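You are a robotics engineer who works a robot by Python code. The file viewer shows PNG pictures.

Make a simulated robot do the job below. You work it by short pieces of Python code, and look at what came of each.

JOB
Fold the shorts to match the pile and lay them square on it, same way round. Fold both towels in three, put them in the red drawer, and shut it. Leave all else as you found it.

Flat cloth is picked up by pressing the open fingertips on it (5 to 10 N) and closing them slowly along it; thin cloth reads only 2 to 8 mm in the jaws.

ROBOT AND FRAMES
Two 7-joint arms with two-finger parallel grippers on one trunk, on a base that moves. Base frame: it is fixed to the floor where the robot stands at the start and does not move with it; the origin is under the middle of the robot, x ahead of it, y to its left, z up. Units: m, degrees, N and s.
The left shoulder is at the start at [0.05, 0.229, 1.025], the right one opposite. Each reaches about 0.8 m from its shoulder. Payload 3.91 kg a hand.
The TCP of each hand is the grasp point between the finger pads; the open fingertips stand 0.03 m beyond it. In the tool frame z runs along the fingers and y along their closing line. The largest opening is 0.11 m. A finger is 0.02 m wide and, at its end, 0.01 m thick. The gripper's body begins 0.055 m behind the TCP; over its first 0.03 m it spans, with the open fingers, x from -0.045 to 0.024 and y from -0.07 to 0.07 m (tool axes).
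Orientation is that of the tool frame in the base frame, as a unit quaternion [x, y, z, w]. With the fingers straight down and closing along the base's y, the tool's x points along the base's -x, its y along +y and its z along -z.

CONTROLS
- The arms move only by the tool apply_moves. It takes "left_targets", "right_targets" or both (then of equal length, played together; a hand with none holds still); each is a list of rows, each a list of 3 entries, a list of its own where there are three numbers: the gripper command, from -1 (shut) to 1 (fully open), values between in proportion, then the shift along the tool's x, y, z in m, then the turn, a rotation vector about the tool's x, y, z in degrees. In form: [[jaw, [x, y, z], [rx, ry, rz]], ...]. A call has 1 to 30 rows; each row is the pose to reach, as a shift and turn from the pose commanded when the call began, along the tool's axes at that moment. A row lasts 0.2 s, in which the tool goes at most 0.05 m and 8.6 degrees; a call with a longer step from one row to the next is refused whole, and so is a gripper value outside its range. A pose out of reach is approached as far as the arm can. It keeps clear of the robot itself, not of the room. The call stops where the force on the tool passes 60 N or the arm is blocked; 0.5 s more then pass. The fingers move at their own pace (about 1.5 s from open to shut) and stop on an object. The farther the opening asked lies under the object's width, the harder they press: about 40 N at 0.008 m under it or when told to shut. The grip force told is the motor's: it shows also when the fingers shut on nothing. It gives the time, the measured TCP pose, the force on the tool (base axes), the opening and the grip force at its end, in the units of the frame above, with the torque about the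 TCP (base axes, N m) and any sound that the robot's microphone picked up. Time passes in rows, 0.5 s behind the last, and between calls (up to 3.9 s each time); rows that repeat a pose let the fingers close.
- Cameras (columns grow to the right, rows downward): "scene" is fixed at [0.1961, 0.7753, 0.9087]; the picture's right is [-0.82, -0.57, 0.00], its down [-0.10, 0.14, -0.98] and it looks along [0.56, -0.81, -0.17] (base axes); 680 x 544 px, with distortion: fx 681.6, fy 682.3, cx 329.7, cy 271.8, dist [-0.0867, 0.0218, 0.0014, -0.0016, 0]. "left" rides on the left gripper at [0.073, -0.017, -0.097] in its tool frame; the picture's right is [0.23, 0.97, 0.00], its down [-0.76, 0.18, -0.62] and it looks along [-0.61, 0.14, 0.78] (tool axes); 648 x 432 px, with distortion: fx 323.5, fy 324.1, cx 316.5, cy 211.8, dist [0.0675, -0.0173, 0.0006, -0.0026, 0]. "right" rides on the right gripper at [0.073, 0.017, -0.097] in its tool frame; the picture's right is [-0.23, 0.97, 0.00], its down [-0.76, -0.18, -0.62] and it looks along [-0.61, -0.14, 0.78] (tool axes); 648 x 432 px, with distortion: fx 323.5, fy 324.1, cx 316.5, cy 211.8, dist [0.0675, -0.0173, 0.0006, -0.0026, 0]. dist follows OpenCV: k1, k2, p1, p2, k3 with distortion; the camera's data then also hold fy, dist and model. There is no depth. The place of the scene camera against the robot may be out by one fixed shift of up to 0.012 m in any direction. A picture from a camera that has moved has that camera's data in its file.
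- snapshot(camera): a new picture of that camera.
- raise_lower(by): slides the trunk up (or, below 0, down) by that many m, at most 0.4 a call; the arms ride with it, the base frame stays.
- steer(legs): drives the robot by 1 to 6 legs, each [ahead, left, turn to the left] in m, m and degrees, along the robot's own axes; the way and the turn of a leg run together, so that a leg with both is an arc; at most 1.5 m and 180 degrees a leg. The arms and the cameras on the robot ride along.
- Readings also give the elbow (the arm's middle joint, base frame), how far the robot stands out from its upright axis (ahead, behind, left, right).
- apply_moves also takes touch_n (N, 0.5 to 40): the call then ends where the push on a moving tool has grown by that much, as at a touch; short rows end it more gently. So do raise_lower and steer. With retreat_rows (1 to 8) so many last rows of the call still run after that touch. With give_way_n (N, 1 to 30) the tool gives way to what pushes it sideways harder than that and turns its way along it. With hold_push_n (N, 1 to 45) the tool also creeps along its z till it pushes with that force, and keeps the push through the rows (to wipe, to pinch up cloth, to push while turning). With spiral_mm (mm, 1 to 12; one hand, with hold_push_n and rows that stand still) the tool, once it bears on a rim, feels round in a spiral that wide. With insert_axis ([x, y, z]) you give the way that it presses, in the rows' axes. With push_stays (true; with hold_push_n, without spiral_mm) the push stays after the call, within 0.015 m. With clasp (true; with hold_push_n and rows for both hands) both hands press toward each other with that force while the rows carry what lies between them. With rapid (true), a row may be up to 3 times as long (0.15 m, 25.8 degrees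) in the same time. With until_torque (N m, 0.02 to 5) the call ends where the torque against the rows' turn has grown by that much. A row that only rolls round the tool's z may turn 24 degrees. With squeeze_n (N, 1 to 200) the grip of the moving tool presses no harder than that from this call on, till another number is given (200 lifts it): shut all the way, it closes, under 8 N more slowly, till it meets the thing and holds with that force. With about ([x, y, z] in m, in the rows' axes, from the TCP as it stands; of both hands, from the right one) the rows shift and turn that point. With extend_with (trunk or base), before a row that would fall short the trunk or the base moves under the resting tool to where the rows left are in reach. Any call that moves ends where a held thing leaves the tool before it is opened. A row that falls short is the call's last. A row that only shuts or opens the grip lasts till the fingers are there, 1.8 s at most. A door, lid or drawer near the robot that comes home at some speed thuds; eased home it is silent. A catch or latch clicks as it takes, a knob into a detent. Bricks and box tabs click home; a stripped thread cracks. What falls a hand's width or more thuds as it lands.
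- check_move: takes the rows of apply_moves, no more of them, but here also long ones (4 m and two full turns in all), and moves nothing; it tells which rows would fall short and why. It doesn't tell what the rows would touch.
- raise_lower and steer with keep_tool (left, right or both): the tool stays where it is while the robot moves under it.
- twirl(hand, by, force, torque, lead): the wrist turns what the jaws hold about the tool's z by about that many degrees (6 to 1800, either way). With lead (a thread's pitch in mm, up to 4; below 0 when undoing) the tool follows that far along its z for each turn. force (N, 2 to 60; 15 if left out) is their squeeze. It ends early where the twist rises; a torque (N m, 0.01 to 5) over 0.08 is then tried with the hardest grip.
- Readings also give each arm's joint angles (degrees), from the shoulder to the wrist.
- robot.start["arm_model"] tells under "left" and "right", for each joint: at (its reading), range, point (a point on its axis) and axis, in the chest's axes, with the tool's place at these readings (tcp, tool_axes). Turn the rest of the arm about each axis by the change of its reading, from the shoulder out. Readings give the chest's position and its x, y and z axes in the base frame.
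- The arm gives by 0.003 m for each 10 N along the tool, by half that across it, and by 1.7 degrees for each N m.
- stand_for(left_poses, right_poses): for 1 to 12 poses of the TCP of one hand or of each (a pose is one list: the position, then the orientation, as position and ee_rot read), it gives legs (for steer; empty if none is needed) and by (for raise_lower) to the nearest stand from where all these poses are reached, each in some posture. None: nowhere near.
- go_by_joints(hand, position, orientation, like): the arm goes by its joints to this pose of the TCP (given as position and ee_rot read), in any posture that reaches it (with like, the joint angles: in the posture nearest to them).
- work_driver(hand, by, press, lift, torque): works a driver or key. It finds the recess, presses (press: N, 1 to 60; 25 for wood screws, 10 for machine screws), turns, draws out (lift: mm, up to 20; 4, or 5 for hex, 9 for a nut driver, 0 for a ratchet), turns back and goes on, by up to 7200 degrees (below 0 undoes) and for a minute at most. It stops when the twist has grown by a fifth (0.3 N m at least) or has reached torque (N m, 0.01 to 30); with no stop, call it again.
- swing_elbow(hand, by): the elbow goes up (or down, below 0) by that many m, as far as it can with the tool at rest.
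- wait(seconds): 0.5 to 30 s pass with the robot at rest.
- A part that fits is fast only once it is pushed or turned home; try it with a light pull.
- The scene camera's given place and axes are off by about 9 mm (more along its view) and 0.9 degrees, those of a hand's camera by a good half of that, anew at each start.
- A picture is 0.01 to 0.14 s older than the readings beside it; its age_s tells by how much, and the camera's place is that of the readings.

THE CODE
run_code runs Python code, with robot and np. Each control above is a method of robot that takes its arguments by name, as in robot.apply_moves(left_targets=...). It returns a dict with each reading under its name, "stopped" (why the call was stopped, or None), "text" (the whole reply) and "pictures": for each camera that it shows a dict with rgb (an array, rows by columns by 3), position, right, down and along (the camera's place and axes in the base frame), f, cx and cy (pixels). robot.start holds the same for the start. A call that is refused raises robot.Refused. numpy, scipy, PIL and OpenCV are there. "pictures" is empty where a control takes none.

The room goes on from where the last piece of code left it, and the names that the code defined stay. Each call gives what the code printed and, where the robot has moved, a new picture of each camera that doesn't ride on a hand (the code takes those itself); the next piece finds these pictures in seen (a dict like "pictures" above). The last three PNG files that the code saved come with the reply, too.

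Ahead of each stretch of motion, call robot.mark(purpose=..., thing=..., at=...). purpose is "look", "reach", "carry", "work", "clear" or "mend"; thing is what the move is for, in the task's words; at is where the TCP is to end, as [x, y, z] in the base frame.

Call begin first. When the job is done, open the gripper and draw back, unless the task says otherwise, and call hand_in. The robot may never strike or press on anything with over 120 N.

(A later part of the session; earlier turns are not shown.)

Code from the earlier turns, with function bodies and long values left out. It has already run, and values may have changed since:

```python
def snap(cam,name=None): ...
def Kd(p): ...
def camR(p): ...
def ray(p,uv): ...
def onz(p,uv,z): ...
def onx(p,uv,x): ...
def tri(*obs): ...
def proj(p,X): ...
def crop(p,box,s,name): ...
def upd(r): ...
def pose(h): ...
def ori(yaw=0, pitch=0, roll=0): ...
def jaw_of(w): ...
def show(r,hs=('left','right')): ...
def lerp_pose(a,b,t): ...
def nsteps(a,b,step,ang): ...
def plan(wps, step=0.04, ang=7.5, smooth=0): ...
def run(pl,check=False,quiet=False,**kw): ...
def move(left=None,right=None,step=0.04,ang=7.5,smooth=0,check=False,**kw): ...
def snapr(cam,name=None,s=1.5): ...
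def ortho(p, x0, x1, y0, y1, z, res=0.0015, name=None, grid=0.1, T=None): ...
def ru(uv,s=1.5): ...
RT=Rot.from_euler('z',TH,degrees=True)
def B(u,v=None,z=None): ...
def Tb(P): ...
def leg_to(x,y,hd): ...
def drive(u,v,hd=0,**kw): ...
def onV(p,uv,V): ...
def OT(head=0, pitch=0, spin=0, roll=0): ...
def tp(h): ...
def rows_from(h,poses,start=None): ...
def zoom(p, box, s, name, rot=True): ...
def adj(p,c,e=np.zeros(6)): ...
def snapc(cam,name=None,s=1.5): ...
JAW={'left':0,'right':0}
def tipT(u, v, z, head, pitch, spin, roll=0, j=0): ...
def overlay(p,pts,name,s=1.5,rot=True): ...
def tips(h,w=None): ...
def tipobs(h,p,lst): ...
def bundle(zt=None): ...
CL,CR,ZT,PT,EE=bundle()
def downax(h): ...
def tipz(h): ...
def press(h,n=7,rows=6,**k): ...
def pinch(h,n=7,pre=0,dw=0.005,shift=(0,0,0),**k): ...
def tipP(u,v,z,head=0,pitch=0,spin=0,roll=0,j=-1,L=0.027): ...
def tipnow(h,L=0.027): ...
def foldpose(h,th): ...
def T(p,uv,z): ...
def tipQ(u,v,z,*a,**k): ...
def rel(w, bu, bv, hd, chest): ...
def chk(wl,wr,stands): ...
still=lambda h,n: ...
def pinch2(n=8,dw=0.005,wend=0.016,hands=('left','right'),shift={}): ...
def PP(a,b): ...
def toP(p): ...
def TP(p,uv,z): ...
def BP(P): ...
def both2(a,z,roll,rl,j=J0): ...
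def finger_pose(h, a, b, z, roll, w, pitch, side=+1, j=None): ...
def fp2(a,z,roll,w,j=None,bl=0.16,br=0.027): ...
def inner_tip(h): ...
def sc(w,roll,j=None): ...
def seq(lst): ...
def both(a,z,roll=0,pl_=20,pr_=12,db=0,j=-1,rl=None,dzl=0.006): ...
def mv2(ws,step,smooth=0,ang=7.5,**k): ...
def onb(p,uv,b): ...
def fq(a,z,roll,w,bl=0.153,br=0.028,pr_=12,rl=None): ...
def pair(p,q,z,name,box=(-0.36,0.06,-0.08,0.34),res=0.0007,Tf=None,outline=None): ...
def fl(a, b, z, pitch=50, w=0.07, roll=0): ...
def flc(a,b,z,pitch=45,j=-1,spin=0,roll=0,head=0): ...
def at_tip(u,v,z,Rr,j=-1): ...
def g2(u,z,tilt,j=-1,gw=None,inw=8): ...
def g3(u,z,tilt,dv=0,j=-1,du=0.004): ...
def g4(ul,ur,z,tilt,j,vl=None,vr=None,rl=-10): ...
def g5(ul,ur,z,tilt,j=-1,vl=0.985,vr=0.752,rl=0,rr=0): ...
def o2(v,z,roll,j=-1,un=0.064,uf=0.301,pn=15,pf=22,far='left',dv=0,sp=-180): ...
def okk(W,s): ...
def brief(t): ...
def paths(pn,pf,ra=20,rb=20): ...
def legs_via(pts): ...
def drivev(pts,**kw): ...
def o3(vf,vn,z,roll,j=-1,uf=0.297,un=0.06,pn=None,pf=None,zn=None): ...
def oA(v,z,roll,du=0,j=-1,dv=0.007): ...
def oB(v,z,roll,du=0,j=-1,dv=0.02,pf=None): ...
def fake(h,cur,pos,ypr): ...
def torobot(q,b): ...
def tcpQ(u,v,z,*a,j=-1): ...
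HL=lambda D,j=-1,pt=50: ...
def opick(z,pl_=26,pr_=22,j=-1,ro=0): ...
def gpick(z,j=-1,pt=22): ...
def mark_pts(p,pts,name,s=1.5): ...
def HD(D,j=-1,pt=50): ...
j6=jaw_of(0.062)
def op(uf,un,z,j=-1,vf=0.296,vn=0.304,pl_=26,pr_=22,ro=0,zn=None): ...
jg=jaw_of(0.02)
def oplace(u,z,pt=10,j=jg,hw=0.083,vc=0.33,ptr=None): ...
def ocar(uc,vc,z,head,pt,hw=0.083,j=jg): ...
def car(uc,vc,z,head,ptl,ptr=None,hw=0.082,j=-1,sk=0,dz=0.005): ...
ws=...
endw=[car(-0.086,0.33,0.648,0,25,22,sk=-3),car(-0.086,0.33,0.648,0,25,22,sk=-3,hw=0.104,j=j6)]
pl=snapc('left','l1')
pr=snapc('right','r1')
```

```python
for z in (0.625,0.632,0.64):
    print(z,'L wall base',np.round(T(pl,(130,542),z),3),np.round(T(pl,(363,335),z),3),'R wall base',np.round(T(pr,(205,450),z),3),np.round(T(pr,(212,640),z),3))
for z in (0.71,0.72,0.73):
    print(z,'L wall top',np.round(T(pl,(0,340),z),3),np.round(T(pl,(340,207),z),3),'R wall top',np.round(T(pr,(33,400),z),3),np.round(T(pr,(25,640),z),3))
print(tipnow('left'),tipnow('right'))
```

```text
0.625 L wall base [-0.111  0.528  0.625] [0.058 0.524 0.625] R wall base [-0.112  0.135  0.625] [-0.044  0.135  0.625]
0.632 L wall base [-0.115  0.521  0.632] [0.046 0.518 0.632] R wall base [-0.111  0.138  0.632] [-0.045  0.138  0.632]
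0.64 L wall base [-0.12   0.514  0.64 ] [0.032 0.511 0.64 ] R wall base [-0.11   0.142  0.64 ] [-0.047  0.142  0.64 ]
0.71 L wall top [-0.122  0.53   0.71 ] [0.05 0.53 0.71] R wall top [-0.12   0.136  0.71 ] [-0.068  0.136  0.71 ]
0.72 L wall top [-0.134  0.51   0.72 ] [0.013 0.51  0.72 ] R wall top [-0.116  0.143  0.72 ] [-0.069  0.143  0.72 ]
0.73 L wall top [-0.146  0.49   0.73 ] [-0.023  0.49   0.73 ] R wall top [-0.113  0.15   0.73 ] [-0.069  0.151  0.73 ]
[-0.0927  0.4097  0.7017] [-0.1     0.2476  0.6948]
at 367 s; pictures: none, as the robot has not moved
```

```python
r=mv2([car(-0.086,0.329,0.654,0,25,22,sk=-3,hw=0.0805,dz=0.007)],0.012)
r=upd(robot.apply_moves(left_targets=still('left',6),right_targets=still('right',6),hold_push_n=4));show(r)
print(tipnow('left'),tipnow('right'))
def unpinch(n,w1,dirs,w0=0.011,dw=0.005,k=0.45):
    ws=list(np.arange(w0+dw,w1,dw))+[w1];a={}
    for h,d in dirs.items():
        s=pose(h)[1].inv().apply(RT.apply(d))
        a[h+'_targets']=[[jaw_of(x),[float(q) for q in s*(x-w0)*k],[0,0,0]] for x in ws]
    r=upd(robot.apply_moves(**a,hold_push_n=n));show(r,tuple(dirs))
    for h in dirs: JAW[h]=jaw_of(w1);print(h,tipnow(h,0.03),tipz(h))
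    return r
pl=snapc('left','l1');pr=snapc('right','r1')
```

```text
4 rows: every row is in reach
t 367.8 stopped: None
left [0.483  0.3543 0.6846] ypr [ 9.3 24.9 -0.1] F [0.3, -3.0, -0.3] open 0.0104 grip 35.7 elb [0.576, 0.546, 0.9961] q [56.3, -13.4, -110.8, 57.3, 51.8, -84.6, 147.3]
right [0.502  0.1931 0.6787] ypr [-170.6  -21.6   -0.2] F [-1.0, 2.2, 1.1] open 0.0109 grip 35.3 elb [0.175, 0.255, 0.9911] q [51.3, 27.7, -83.2, 63.2, -105.3, 45.2, -28.3]
base [0.2859, 0.6913, -51.9] chest [0.2846, 0.6898, 1.1661]
  > left joints allow a turn about the tool's z of: [320.0, -40.0]
  > right joints allow a turn about the tool's z of: [210.0, -140.0]
  > stops so far: 2
t 369.4 stopped: None
left [0.4857 0.3548 0.6787] ypr [ 9.4 24.8 -0.1] F [-0.3, -2.7, 1.5] open 0.0104 grip 36.3 elb [0.5739, 0.5472, 0.9929] q [55.7, -13.5, -111.0, 56.1, 51.4, -83.6, 146.8]
right [0.5034 0.1938 0.6758] ypr [-170.6  -21.7   -0.1] F [-0.6, 2.2, 1.7] open 0.0109 grip 35.8 elb [0.1771, 0.2571, 0.9888] q [51.1, 27.2, -83.2, 62.5, -105.3, 44.8, -28.5]
base [0.2859, 0.6913, -51.9] chest [0.2846, 0.6899, 1.1661]
  > left joints allow a turn about the tool's z of: [320.0, -30.0]
  > right joints allow a turn about the tool's z of: [210.0, -140.0]
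  > stops so far: 2
[-0.0809  0.4101  0.6542] [-0.0908  0.2484  0.6507]
at 369 s; pictures: scene, l1.png, r1.png
```

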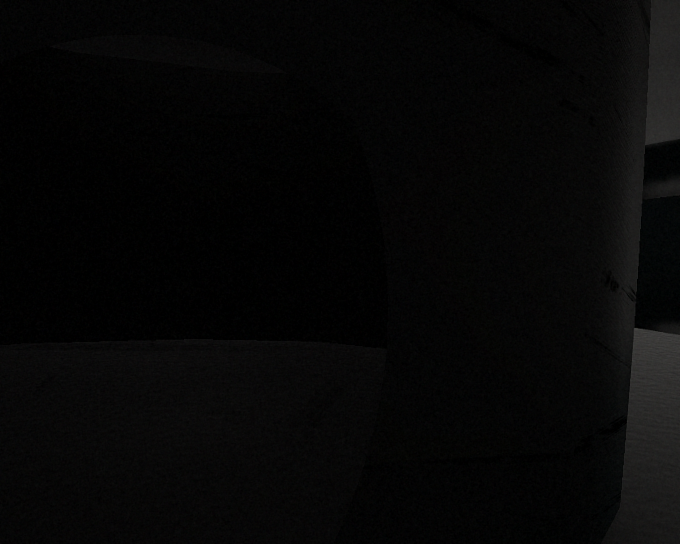

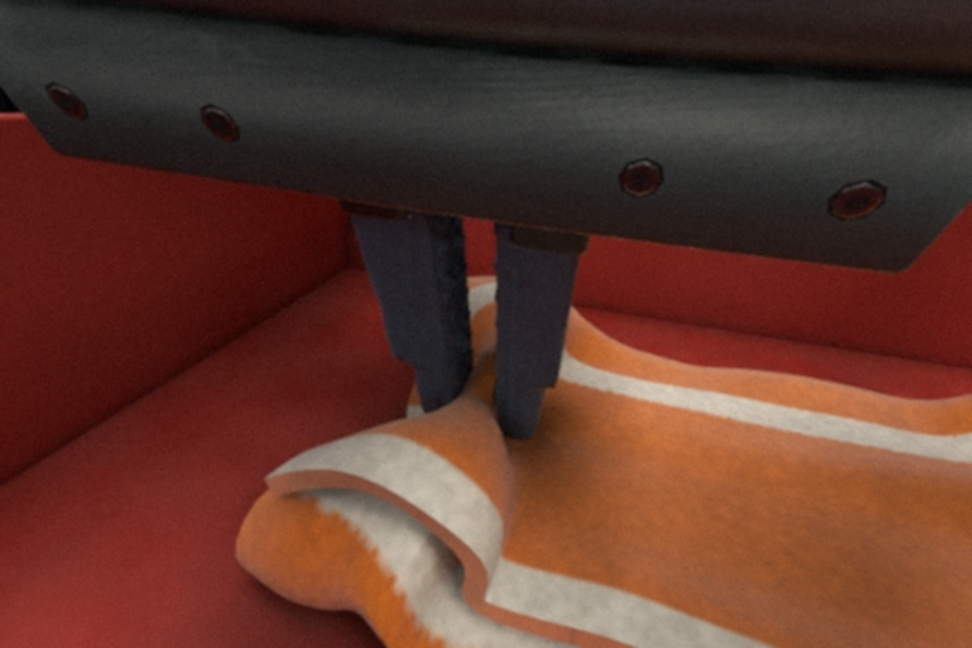

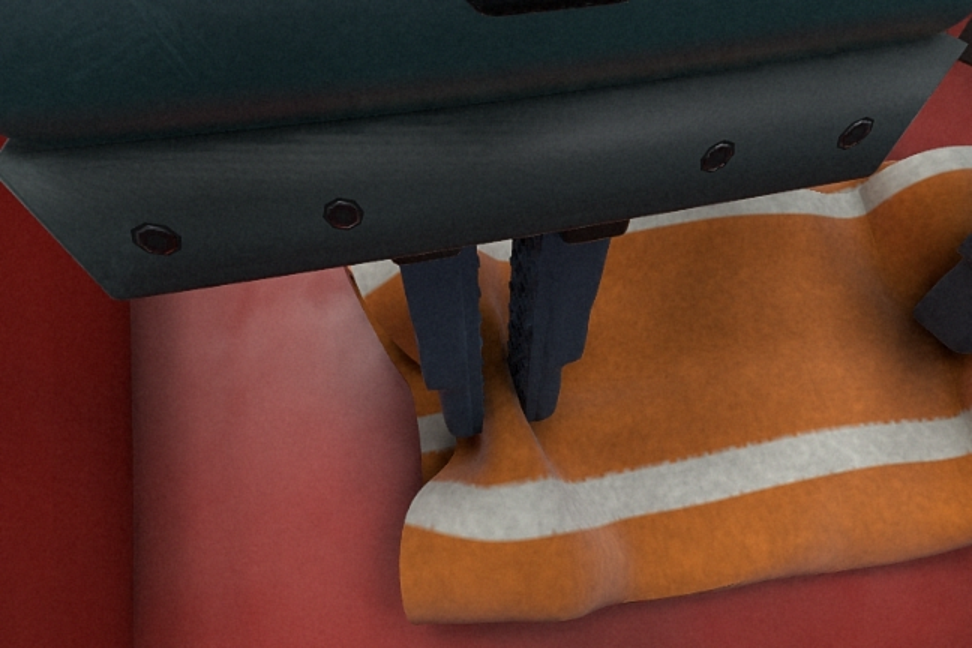

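```python
robot.mark(purpose='clear',thing='orange towel',at=[float(x) for x in B(-0.12,0.33,0.76)])
r=unpinch(3,0.058,{'left':(0,1,0),'right':(0,-1,0)})
j58=jaw_of(0.058)
r=mv2([car(-0.092,0.329,0.68,0,25,22,sk=-3,hw=0.102,j=j58),car(-0.125,0.329,0.76,0,20,20,sk=0,hw=0.102,j=j58)],0.025,1)
pl=snapc('left','l1');pr=snapc('right','r1')
pair(pl,pr,0.645,'both',box=(-0.25,0.08,0.1,0.56),res=0.0008,Tf=B)
```

```text
t 371.6 stopped: None
left [0.4835 0.3761 0.6776] ypr [ 9.  25.   0.1] F [0.2, -0.3, 0.1] open 0.0559 grip 0.1 elb [0.589, 0.5549, 0.989] q [55.5, -10.3, -111.5, 63.0, 50.0, -85.5, 150.4]
right [0.5071 0.1724 0.674 ] ypr [-170.6  -21.8    0.1] F [-0.5, 0.2, 1.4] open 0.0556 grip 0.1 elb [0.1891, 0.2591, 0.9891] q [51.7, 25.0, -81.6, 55.8, -101.5, 45.3, -35.1]
base [0.2859, 0.6913, -51.9] chest [0.2847, 0.6898, 1.1661]
  > left joints allow a turn about the tool's z of: [330.0, -40.0]
  > right joints allow a turn about the tool's z of: [210.0, -130.0]
  > stops so far: 2
left [-0.0783  0.4315  0.6504] 0.6461378869150632
right [-0.0894  0.2266  0.6462] 0.6424092059549136
6 rows: every row is in reach
t 373.3 stopped: None
left [0.4401 0.3692 0.791 ] ypr [ 9.  20.   0.3] F [0.4, -0.1, -0.5] open 0.0588 grip 0.0 elb [0.6089, 0.538, 1.0301] q [64.1, -9.2, -101.0, 80.4, 57.4, -98.3, 155.2]
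right [0.4731 0.1672 0.786 ] ypr [-170.9  -19.9   -0.2] F [-0.8, -0.4, 1.2] open 0.0588 grip 0.0 elb [0.1269, 0.223, 1.043] q [59.9, 40.0, -80.9, 81.3, -103.6, 57.6, -21.8]
base [0.2859, 0.6913, -51.9] chest [0.2846, 0.6897, 1.1656]
  > left joints allow a turn about the tool's z of: [330.0, -40.0]
  > right joints allow a turn about the tool's z of: [200.0, -150.0]
  > stops so far: 2
at 373 s; pictures: scene, l1.png, r1.png, both.png
```

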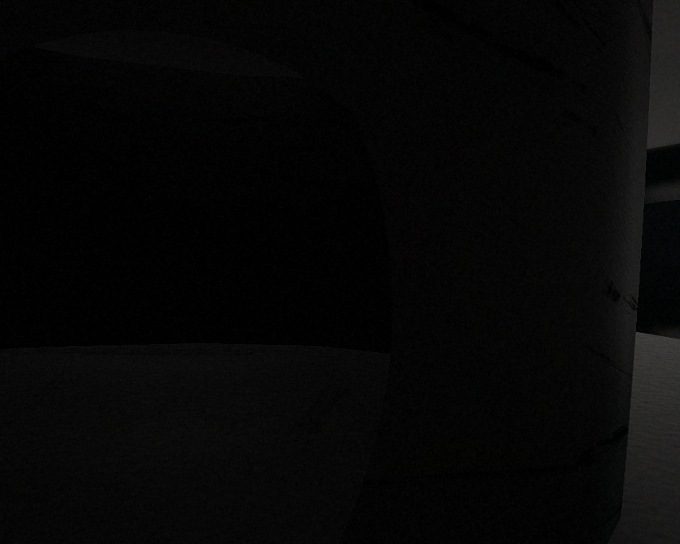

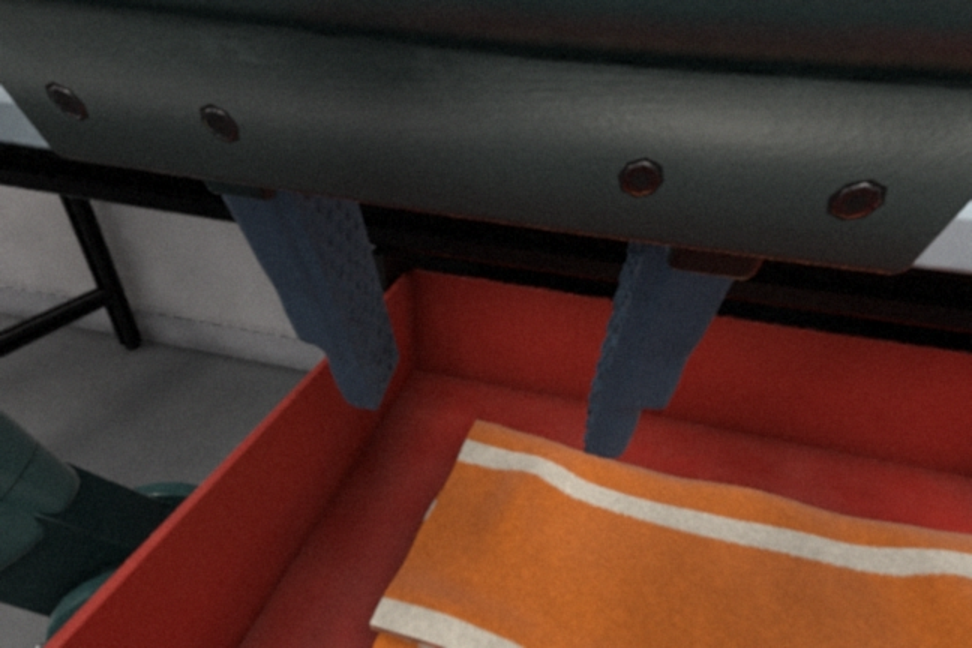

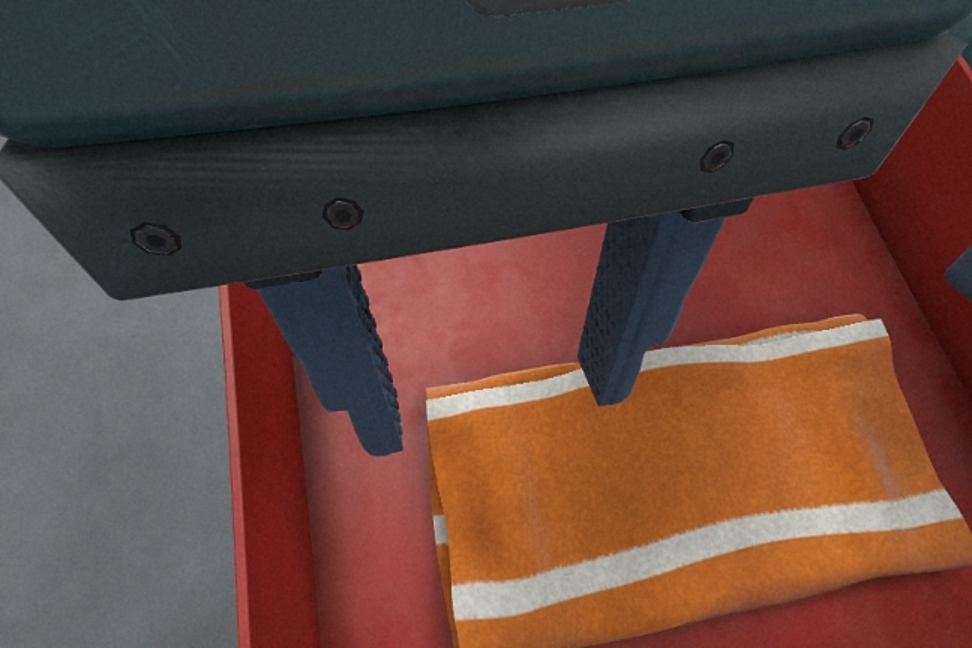

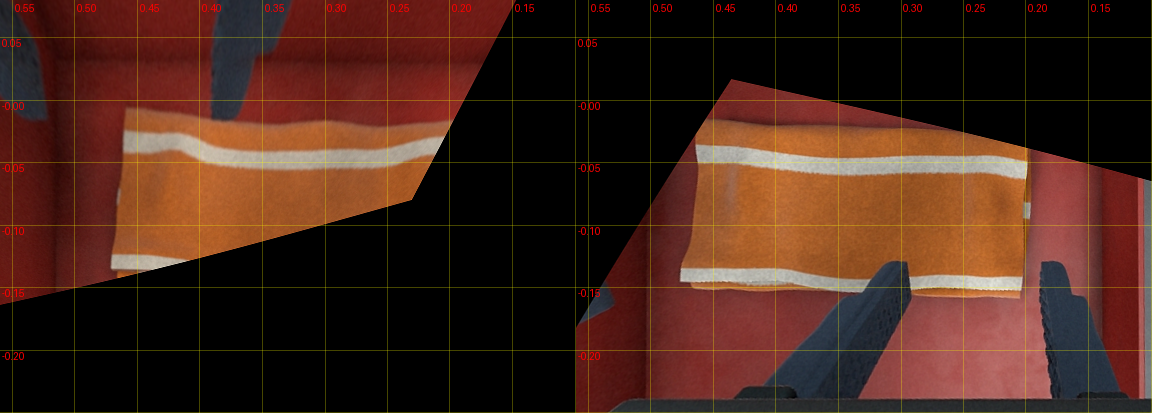

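```python
def gp(z,j,hw=0.0965,vc=0.8735,u=0.279,pt=0): return (tipQ(u+0.002,vc+hw,z+0.002,0,pt,0,0,j=j),tipQ(u-0.002,vc-hw,z-0.002,0,pt,-180,0,j=j))
for s in [(-0.24,0.86,-3,1.166),(-0.24,0.85,-10,1.166),(-0.24,0.84,-15,1.166)]:
    print(s,brief(okk([gp(0.92,j6),gp(0.81,j6),gp(0.81,jg,0.075),gp(0.9,jg,0.075)],s)))
W=[car(-0.2,0.36,0.88,-10,0,0,hw=0.075),car(-0.25,0.33,0.8,0,0,0,hw=0.075),car(-0.25,0.33,0.645,0,0,0,hw=0.075),car(-0.25,0.33,0.645,0,0,0,hw=0.097,j=j6),car(-0.25,0.33,0.78,0,0,0,hw=0.097,j=j6)]
for s in [(-0.25,0.78,-66,1.166),(-0.28,0.78,-66,1.166),(-0.30,0.79,-60,1.166),(-0.34,0.79,-55,1.166),(-0.38,0.79,-50,1.166),(-0.28,0.78,-72,1.166)]:
    print(s,brief(okk(W,s)))
```

```text
(-0.24, 0.86, -3, 1.166) OK
(-0.24, 0.85, -10, 1.166) OK
(-0.24, 0.84, -15, 1.166) OK
(-0.25, 0.78, -66, 1.166) OK
(-0.28, 0.78, -66, 1.166) OK
(-0.3, 0.79, -60, 1.166) OK
(-0.34, 0.79, -55, 1.166) OK
(-0.38, 0.79, -50, 1.166) OK
(-0.28, 0.78, -72, 1.166) OK
at 373 s; pictures: scene
```

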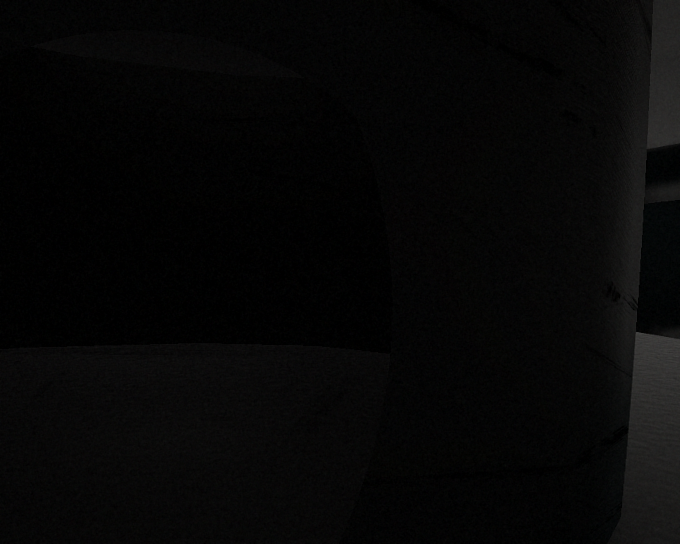

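```python
robot.mark(purpose='reach',thing='green towel: both ends',at=[float(x) for x in B(0.279,0.873,0.85)])
j56=jaw_of(0.057)
SG=(-0.24,0.85,-10,1.166)
wt=[rel(w,*SG) for w in gp(0.90,j56,hw=0.099)]
print([np.round(Tb(w[1]),3) for w in wt])
ws=[car(-0.11,0.33,0.87,-5,14,14,hw=0.102,j=j56),car(0.0,0.35,0.905,-28,7,7,hw=0.10,j=j56),tuple(wt)]
r=mv2(ws,0.035,1)
drivev([SG[:3]])
print(tipnow('left'),tipnow('right'))
pl=snapc('left','l1');pr=snapc('right','r1')
pair(pl,pr,ZT+0.015,'both',box=(0.12,0.45,0.68,1.08),res=0.0007,Tf=B)
```

```text
[array([0.187, 0.445, 0.932]), array([0.03 , 0.324, 0.928])]
14 rows: every row is in reach
t 376.6 stopped: None
left [0.755  0.4361 0.9306] ypr [-41.7   0.1  -0.2] F [0.1, 0.1, -0.4] open 0.0588 grip 0.1 elb [0.798, 0.734, 1.1231] q [79.2, 44.0, -83.1, 94.7, 82.3, -89.8, 60.1]
right [0.6194 0.29   0.9276] ypr [138.3  -0.2  -0.1] F [-0.3, 0.0, 0.5] open 0.0588 grip 0.0 elb [0.3202, 0.2649, 1.1068] q [78.6, 5.0, -80.7, 66.6, -103.9, 92.8, 50.3]
base [0.2858, 0.6913, -51.9] chest [0.2846, 0.6897, 1.1652]
  > left joints allow a turn about the tool's z of: [230.0, -110.0]
  > right joints allow a turn about the tool's z of: [120.0, -220.0]
  > stops so far: 2
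t 379.4 stopped: None
left [0.7595 0.9727 0.9305] ypr [ 9.6  0.1 -0.4] F [0.2, 0.3, -0.4] open 0.0588 grip 0.0 elb [0.5529, 1.193, 1.123] q [79.1, 44.1, -83.0, 94.7, 82.3, -89.7, 60.2]
right [0.7887 0.7758 0.9278] ypr [-170.2   -0.3    0.1] F [-0.5, -0.1, 0.6] open 0.0588 grip 0.0 elb [0.6209, 0.5258, 1.1068] q [78.6, 4.9, -80.7, 66.6, -104.0, 92.8, 50.3]
base [0.266, 0.7621, -0.3] chest [0.2678, 0.7643, 1.1654]
  > stops so far: 2
base in table frame [-0.2432  0.8475  0.    ] -9.600000000000001
[0.2779 0.9755 0.9035] [0.275  0.7765 0.9008]
at 379 s; pictures: scene, l1.png, r1.png, both.png
```

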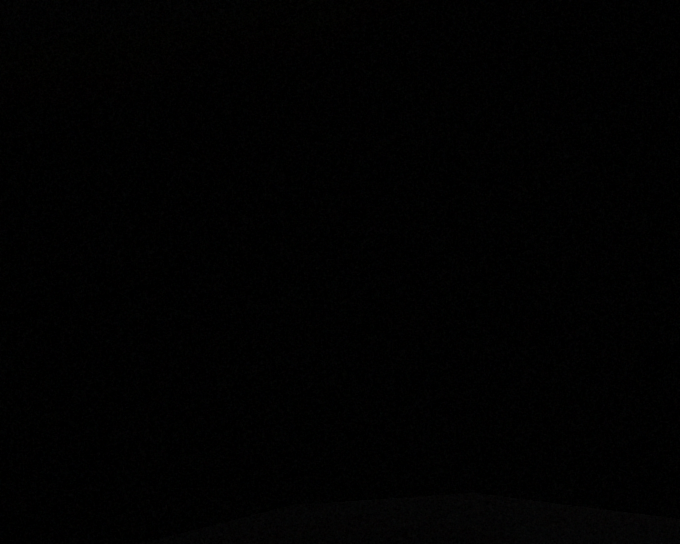

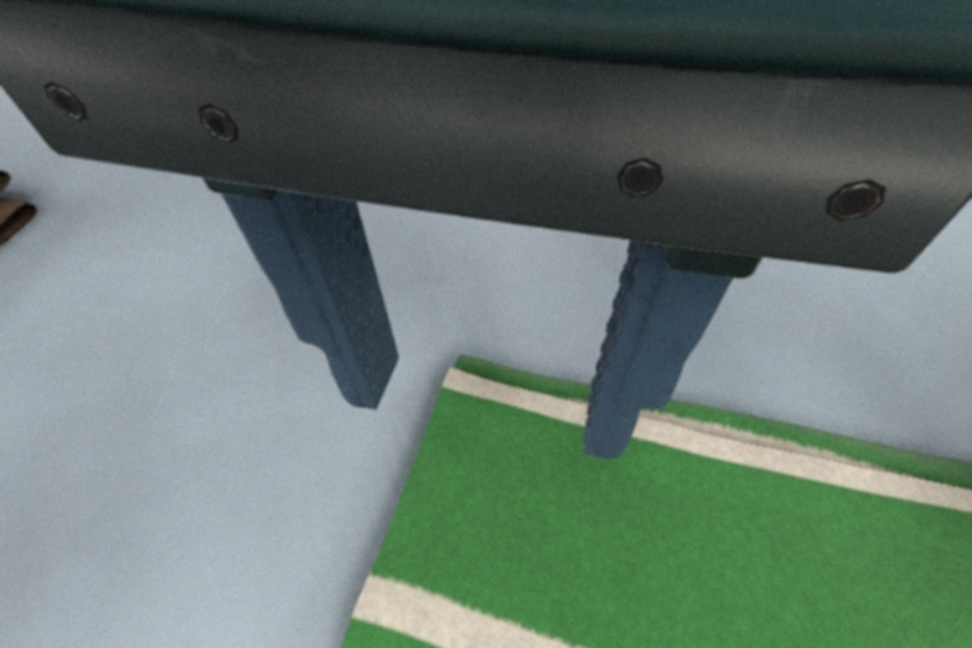

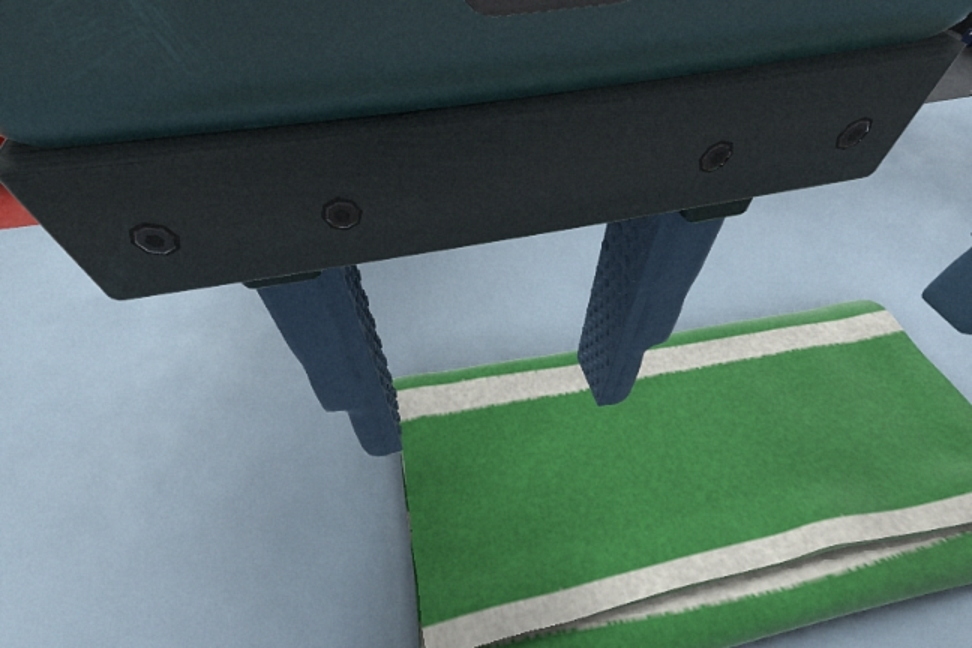

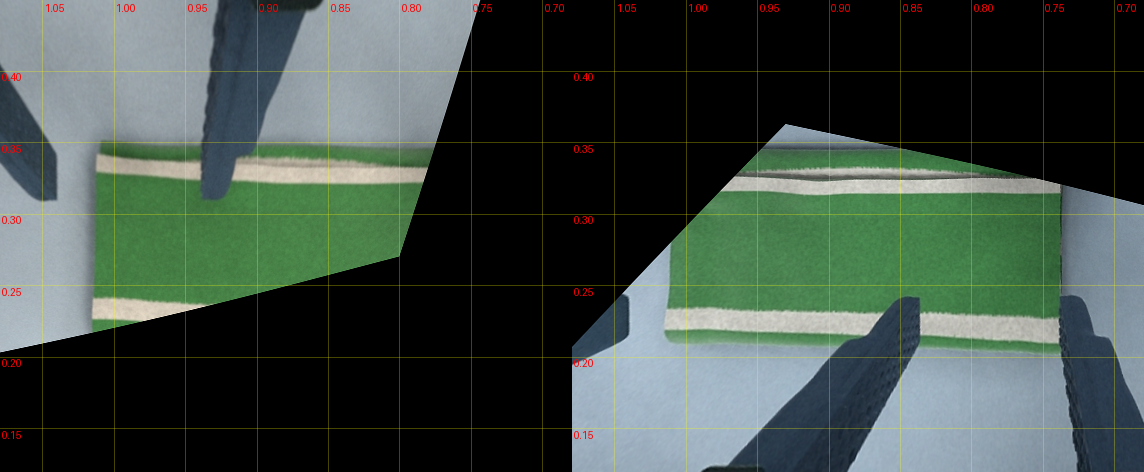

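```python
j59=jaw_of(0.0588)
def gq(vl,vr,z,j): return (tipQ(0.281,vl,z+0.002,0,0,0,0,j=j),tipQ(0.274,vr,z-0.002,0,0,-180,0,j=j))
print(okk([gq(0.974,0.777,0.81,j56),gq(0.951,0.800,0.808,jg)],(-0.2432,0.8475,-9.6,1.1654)))
r=mv2([gq(0.974,0.777,0.83,j56),gq(0.974,0.777,0.815,j56)],0.025)
robot.mark(purpose='work',thing='green towel: pinch both ends',at=[float(x) for x in B(0.278,0.875,0.84)])
r=upd(robot.apply_moves(left_targets=still('left',6),right_targets=still('right',6),hold_push_n=9));show(r)
print(tipz('left'),tipz('right'))
pl=snapc('left','l1');pr=snapc('right','r1')
```

```text
every row is in reach
4 rows: every row is in reach
t 380.9 stopped: None
left [0.7624 0.9721 0.8471] ypr [ 9.3  0.1 -0.1] F [0.0, 0.5, 0.2] open 0.0549 grip 0.2 elb [0.5518, 1.182, 1.086] q [70.9, 41.6, -85.7, 89.3, 75.8, -81.3, 57.9]
right [0.7874 0.7768 0.8428] ypr [-170.7   -0.2    0. ] F [-0.2, -0.2, 0.6] open 0.0567 grip 0.0 elb [0.6111, 0.536, 1.0681] q [71.4, 3.2, -85.0, 61.0, -108.3, 84.4, 48.2]
base [0.2659, 0.7621, -0.3] chest [0.2675, 0.7643, 1.1654]
  > left joints allow a turn about the tool's z of: [230.0, -110.0]
  > right joints allow a turn about the tool's z of: [130.0, -220.0]
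  > stops so far: 2
t 382.4 stopped: None
left [0.7626 0.9714 0.8419] ypr [ 9.3  0.3 -0.1] F [0.1, 0.8, 9.0] open 0.0577 grip 0.1 elb [0.552, 1.1801, 1.0841] q [70.3, 41.2, -85.8, 88.7, 75.2, -80.7, 57.8]
right [0.7871 0.7768 0.8356] ypr [-170.7   -0.3    0. ] F [-0.3, -0.9, 8.2] open 0.0567 grip 0.2 elb [0.61, 0.537, 1.0649] q [70.8, 2.8, -85.3, 60.1, -108.7, 83.5, 47.8]
base [0.2659, 0.7621, -0.3] chest [0.2661, 0.7638, 1.1656]
  > left joints allow a turn about the tool's z of: [230.0, -120.0]
  > right joints allow a turn about the tool's z of: [130.0, -220.0]
  > stops so far: 2
0.8117709268624198 0.805526984176162
at 382 s; pictures: scene, l1.png, r1.png
```

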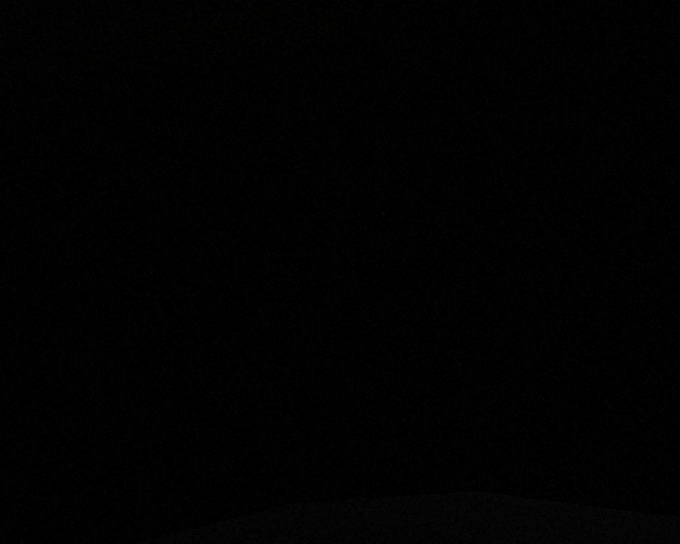

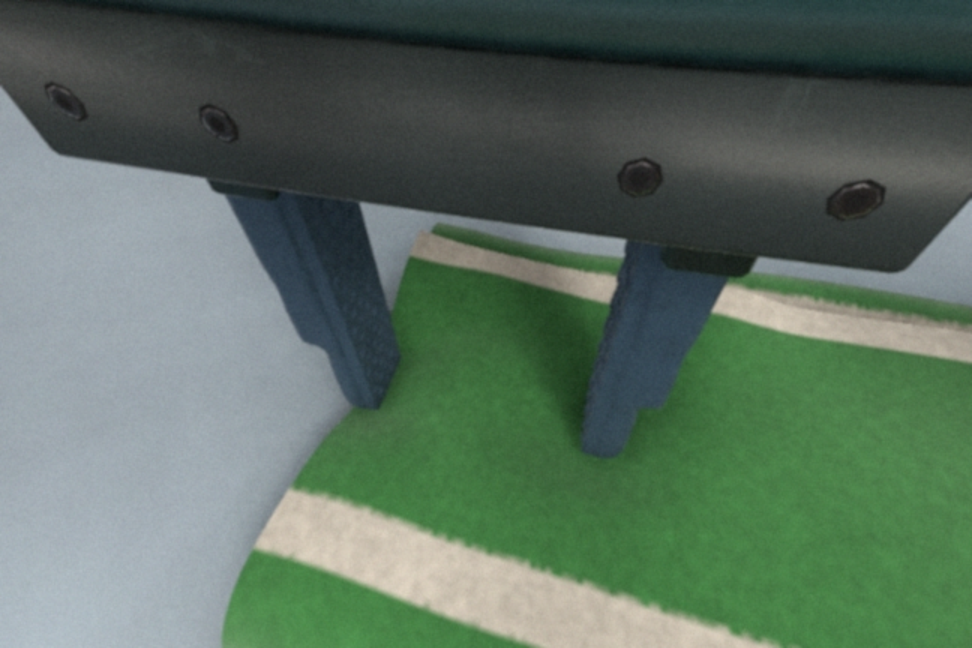

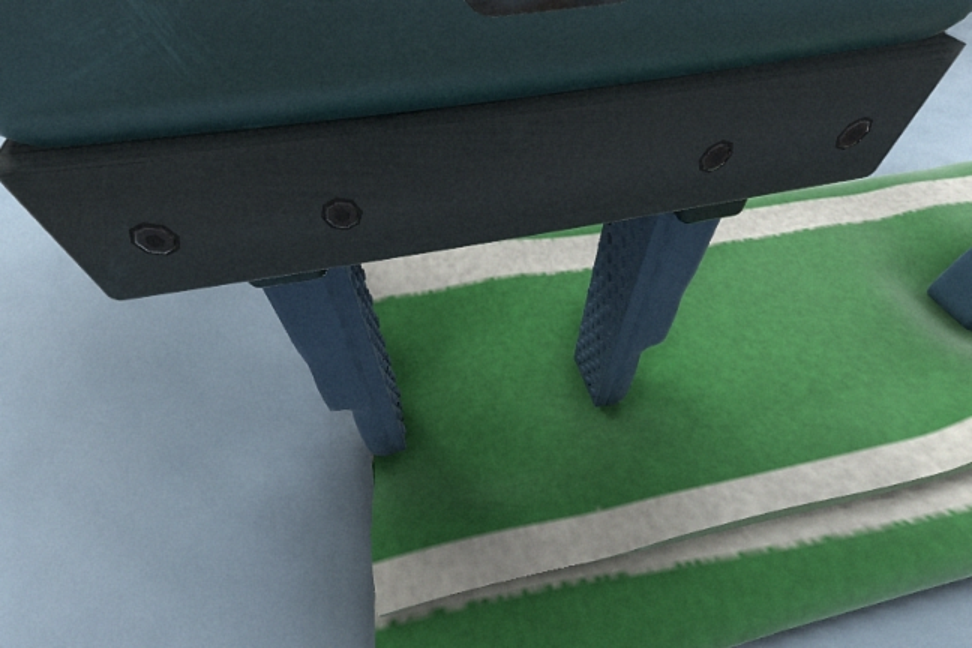

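```python
r=pinch2(9,dw=0.004,wend=0.015,shift={'left':(0,-0.0235,0),'right':(0,0.0235,0)})
pl=snapc('left','l1');pr=snapc('right','r1')
```

```text
t 385.4 stopped: None
left [0.7662 0.9493 0.8424] ypr [ 9.3  0.3 -0. ] F [-1.6, 2.8, 9.7] open 0.0117 grip 40.1 elb [0.5632, 1.1649, 1.08] q [70.3, 37.7, -85.6, 87.3, 74.5, -81.5, 59.8]
right [0.7834 0.7991 0.8372] ypr [-170.9   -0.3    0. ] F [0.3, -1.8, 10.1] open 0.0117 grip 38.6 elb [0.6091, 0.5571, 1.0661] q [71.0, -0.8, -85.5, 57.2, -108.8, 83.5, 48.8]
base [0.2659, 0.7621, -0.3] chest [0.2657, 0.7638, 1.1655]
  > left joints allow a turn about the tool's z of: [230.0, -110.0]
  > right joints allow a turn about the tool's z of: [130.0, -220.0]
  > stops so far: 2
left [0.2808 0.9514 0.8124] 0.8123379128484608
right [0.2735 0.8004 0.8072] 0.8071379631675396
at 385 s; pictures: scene, l1.png, r1.png
```

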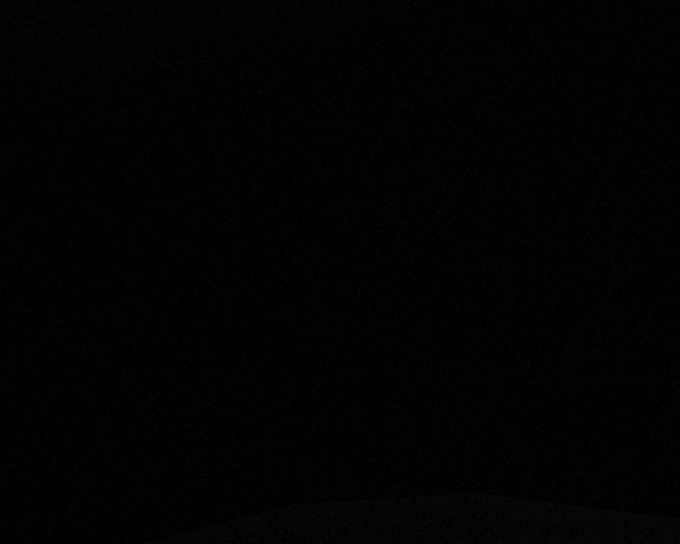

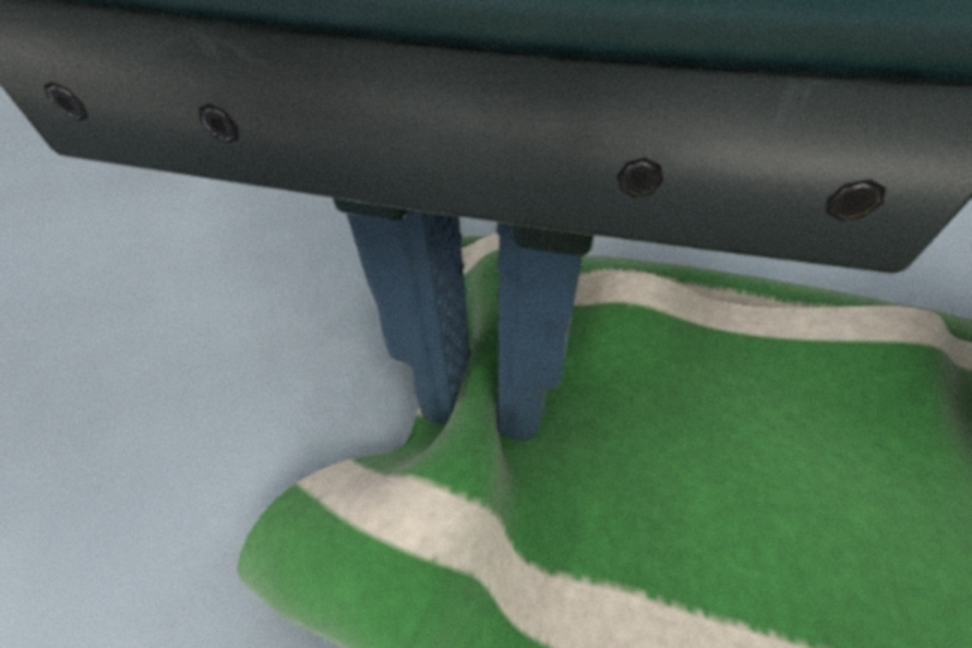

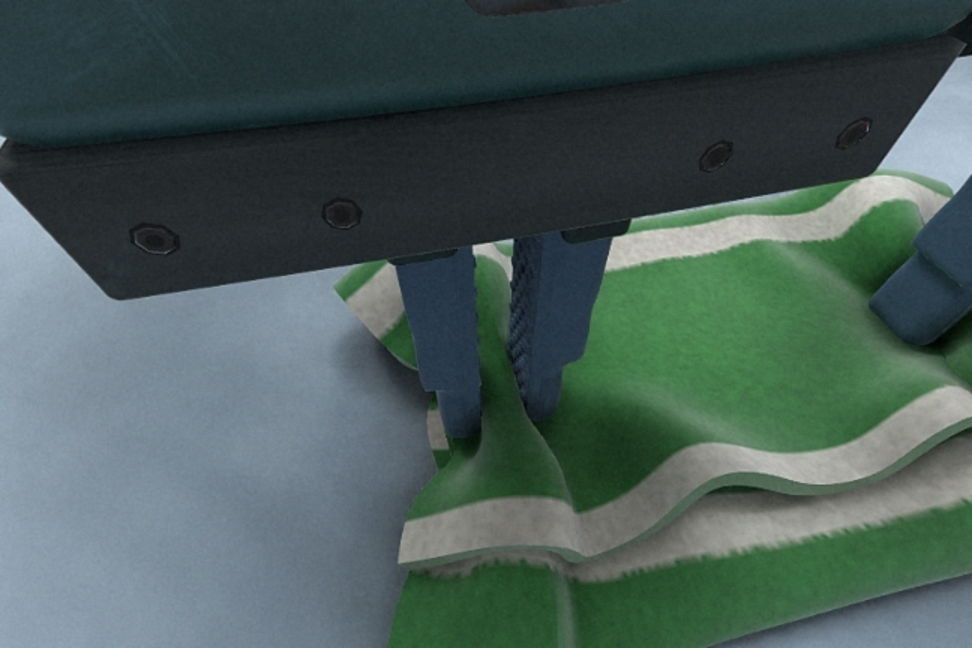

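```python
robot.mark(purpose='carry',thing='green towel: into the red drawer',at=[float(x) for x in B(-0.25,0.33,0.675)])
ws=[car(0.275,0.875,0.85,0,0,0,hw=0.0757,sk=-2.8),car(0.235,0.82,0.905,8,0,0,hw=0.0757,sk=-2.8)]
r=mv2(ws,0.018,1)
pl=snapc('left','l1');pr=snapc('right','r1')
```

```text
9 rows: every row is in reach
t 387.7 stopped: None
left [0.7235 0.8849 0.9332] ypr [17.2 -0.4 -0.1] F [0.1, -0.1, -0.5] open 0.0112 grip 39.2 elb [0.5821, 1.149, 1.11] q [77.7, 34.3, -81.6, 100.2, 80.6, -93.1, 82.5]
right [0.7625 0.7386 0.9279] ypr [-162.8    0.3   -0.1] F [-0.1, 0.2, 0.0] open 0.0114 grip 37.6 elb [0.6149, 0.4781, 1.1041] q [78.0, 13.9, -81.2, 79.7, -102.2, 93.7, 46.8]
base [0.2659, 0.7621, -0.3] chest [0.2674, 0.7643, 1.1644]
  > left joints allow a turn about the tool's z of: [250.0, -90.0]
  > right joints allow a turn about the tool's z of: [130.0, -220.0]
  > stops so far: 2
at 388 s; pictures: scene, l1.png, r1.png
```

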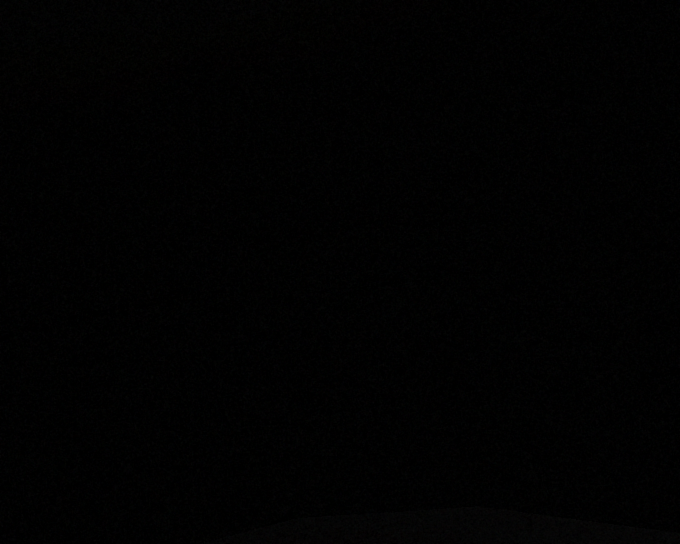

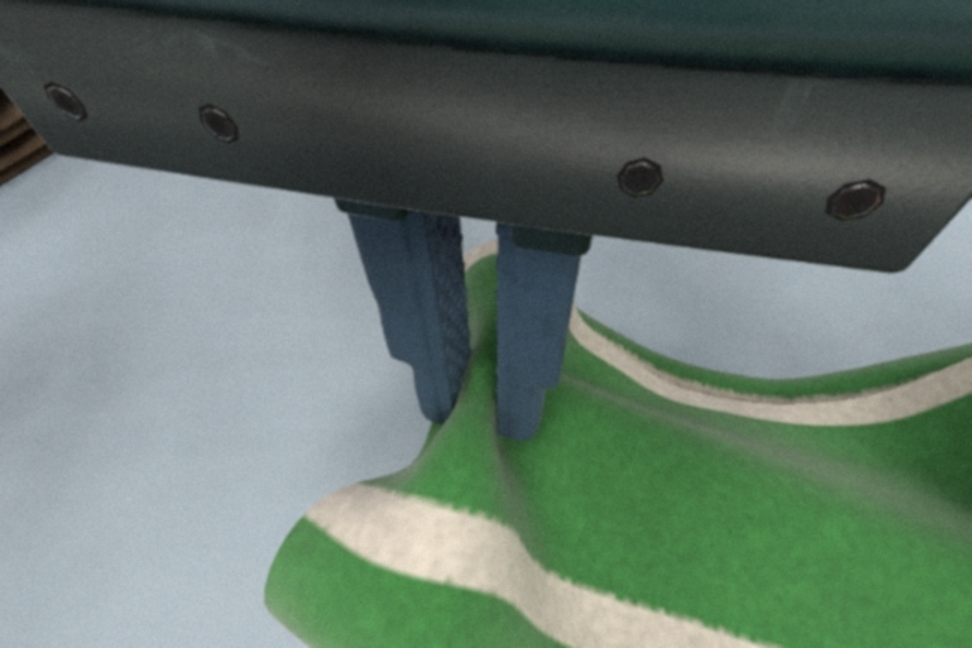

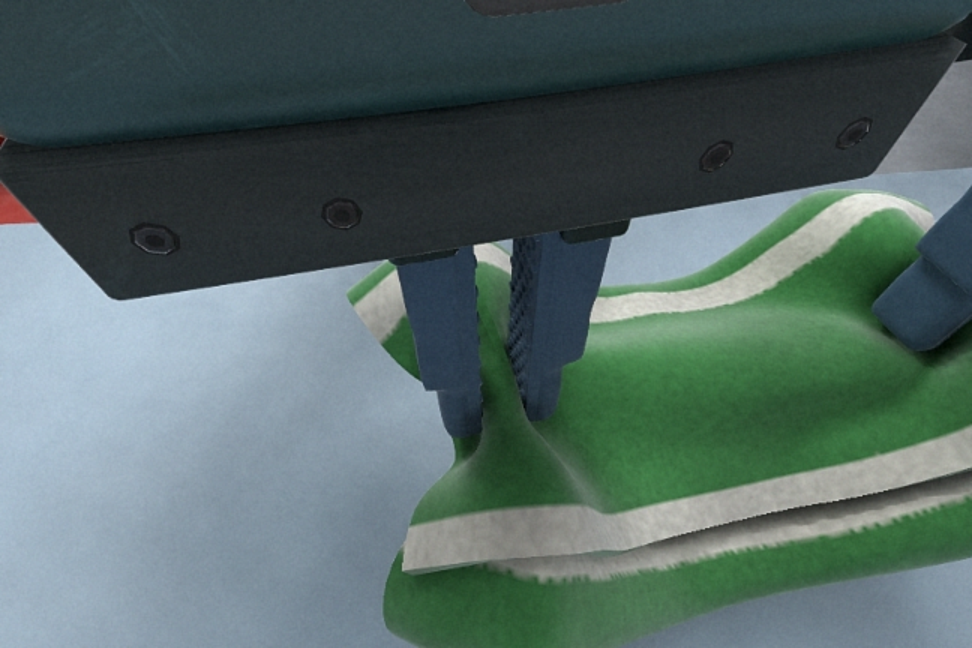

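```python
drivev([(-0.285,0.79,-62)])
a,b=tipnow('left'),tipnow('right');print(a,b)
c=(a+b)/2
ws=[car((c[0]-0.245)/2,(c[1]+0.33)/2,0.895,-22,0,0,hw=0.075,sk=-2.8),car(-0.245,0.33,0.85,0,0,0,hw=0.0745,sk=-2.8),car(-0.25,0.329,0.77,0,0,0,hw=0.0745,sk=-2.8),car(-0.25,0.329,0.70,0,0,0,hw=0.0745,sk=-2.8)]
endw=[car(-0.25,0.329,0.646,0,0,0,hw=0.0745,sk=-2.8),car(-0.25,0.329,0.646,0,0,0,hw=0.096,sk=-2.8,j=j56)]
t=move(left=[w[0] for w in ws+endw],right=[w[1] for w in ws+endw],step=0.03,smooth=0,check=True)['text']
if 'every row' in t:
    r=mv2(ws,0.028,1,ang=5.5)
    pl=snapc('left','l1');pr=snapc('right','r1')
```

```text
t 390.9 stopped: None
left [0.6105 0.412  0.9326] ypr [-34.9  -0.5  -0. ] F [0.1, -0.1, -0.7] open 0.0107 grip 37.5 elb [0.732, 0.686, 1.1099] q [77.6, 34.2, -81.6, 99.9, 80.6, -93.1, 82.6]
right [0.5183 0.2935 0.9276] ypr [145.4   0.3  -0.2] F [0.0, 0.3, 0.3] open 0.0112 grip 35.7 elb [0.221, 0.2511, 1.104] q [78.0, 13.8, -81.2, 79.6, -102.2, 93.6, 46.3]
base [0.2349, 0.7012, -52.9] chest [0.2355, 0.7005, 1.1644]
  > stops so far: 2
base in table frame [-0.2838  0.7925  0.    ] -62.2
[0.04   0.4465 0.9056] [-0.07    0.3445  0.9006]
20 rows: every row is in reach
17 rows: every row is in reach
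t 394.8 stopped: None
left [0.3338 0.3238 0.7325] ypr [ 9.1 -0.2 -0.4] F [0.2, -0.2, -0.5] open 0.0109 grip 37.1 elb [0.5219, 0.5459, 1.0007] q [56.8, -14.0, -97.0, 61.5, 60.2, -76.5, 143.0]
right [0.3513 0.1754 0.7274] ypr [-170.9   -0.2   -0.1] F [-0.3, 0.8, 0.0] open 0.0112 grip 36.3 elb [0.0809, 0.24, 1.0341] q [59.5, 37.3, -88.3, 76.7, -110.4, 68.3, -19.0]
base [0.2349, 0.7012, -52.9] chest [0.2356, 0.7007, 1.1646]
  > left joints allow a turn about the tool's z of: [320.0, -30.0]
  > right joints allow a turn about the tool's z of: [200.0, -150.0]
  > stops so far: 2
at 395 s; pictures: scene, l1.png, r1.png
```

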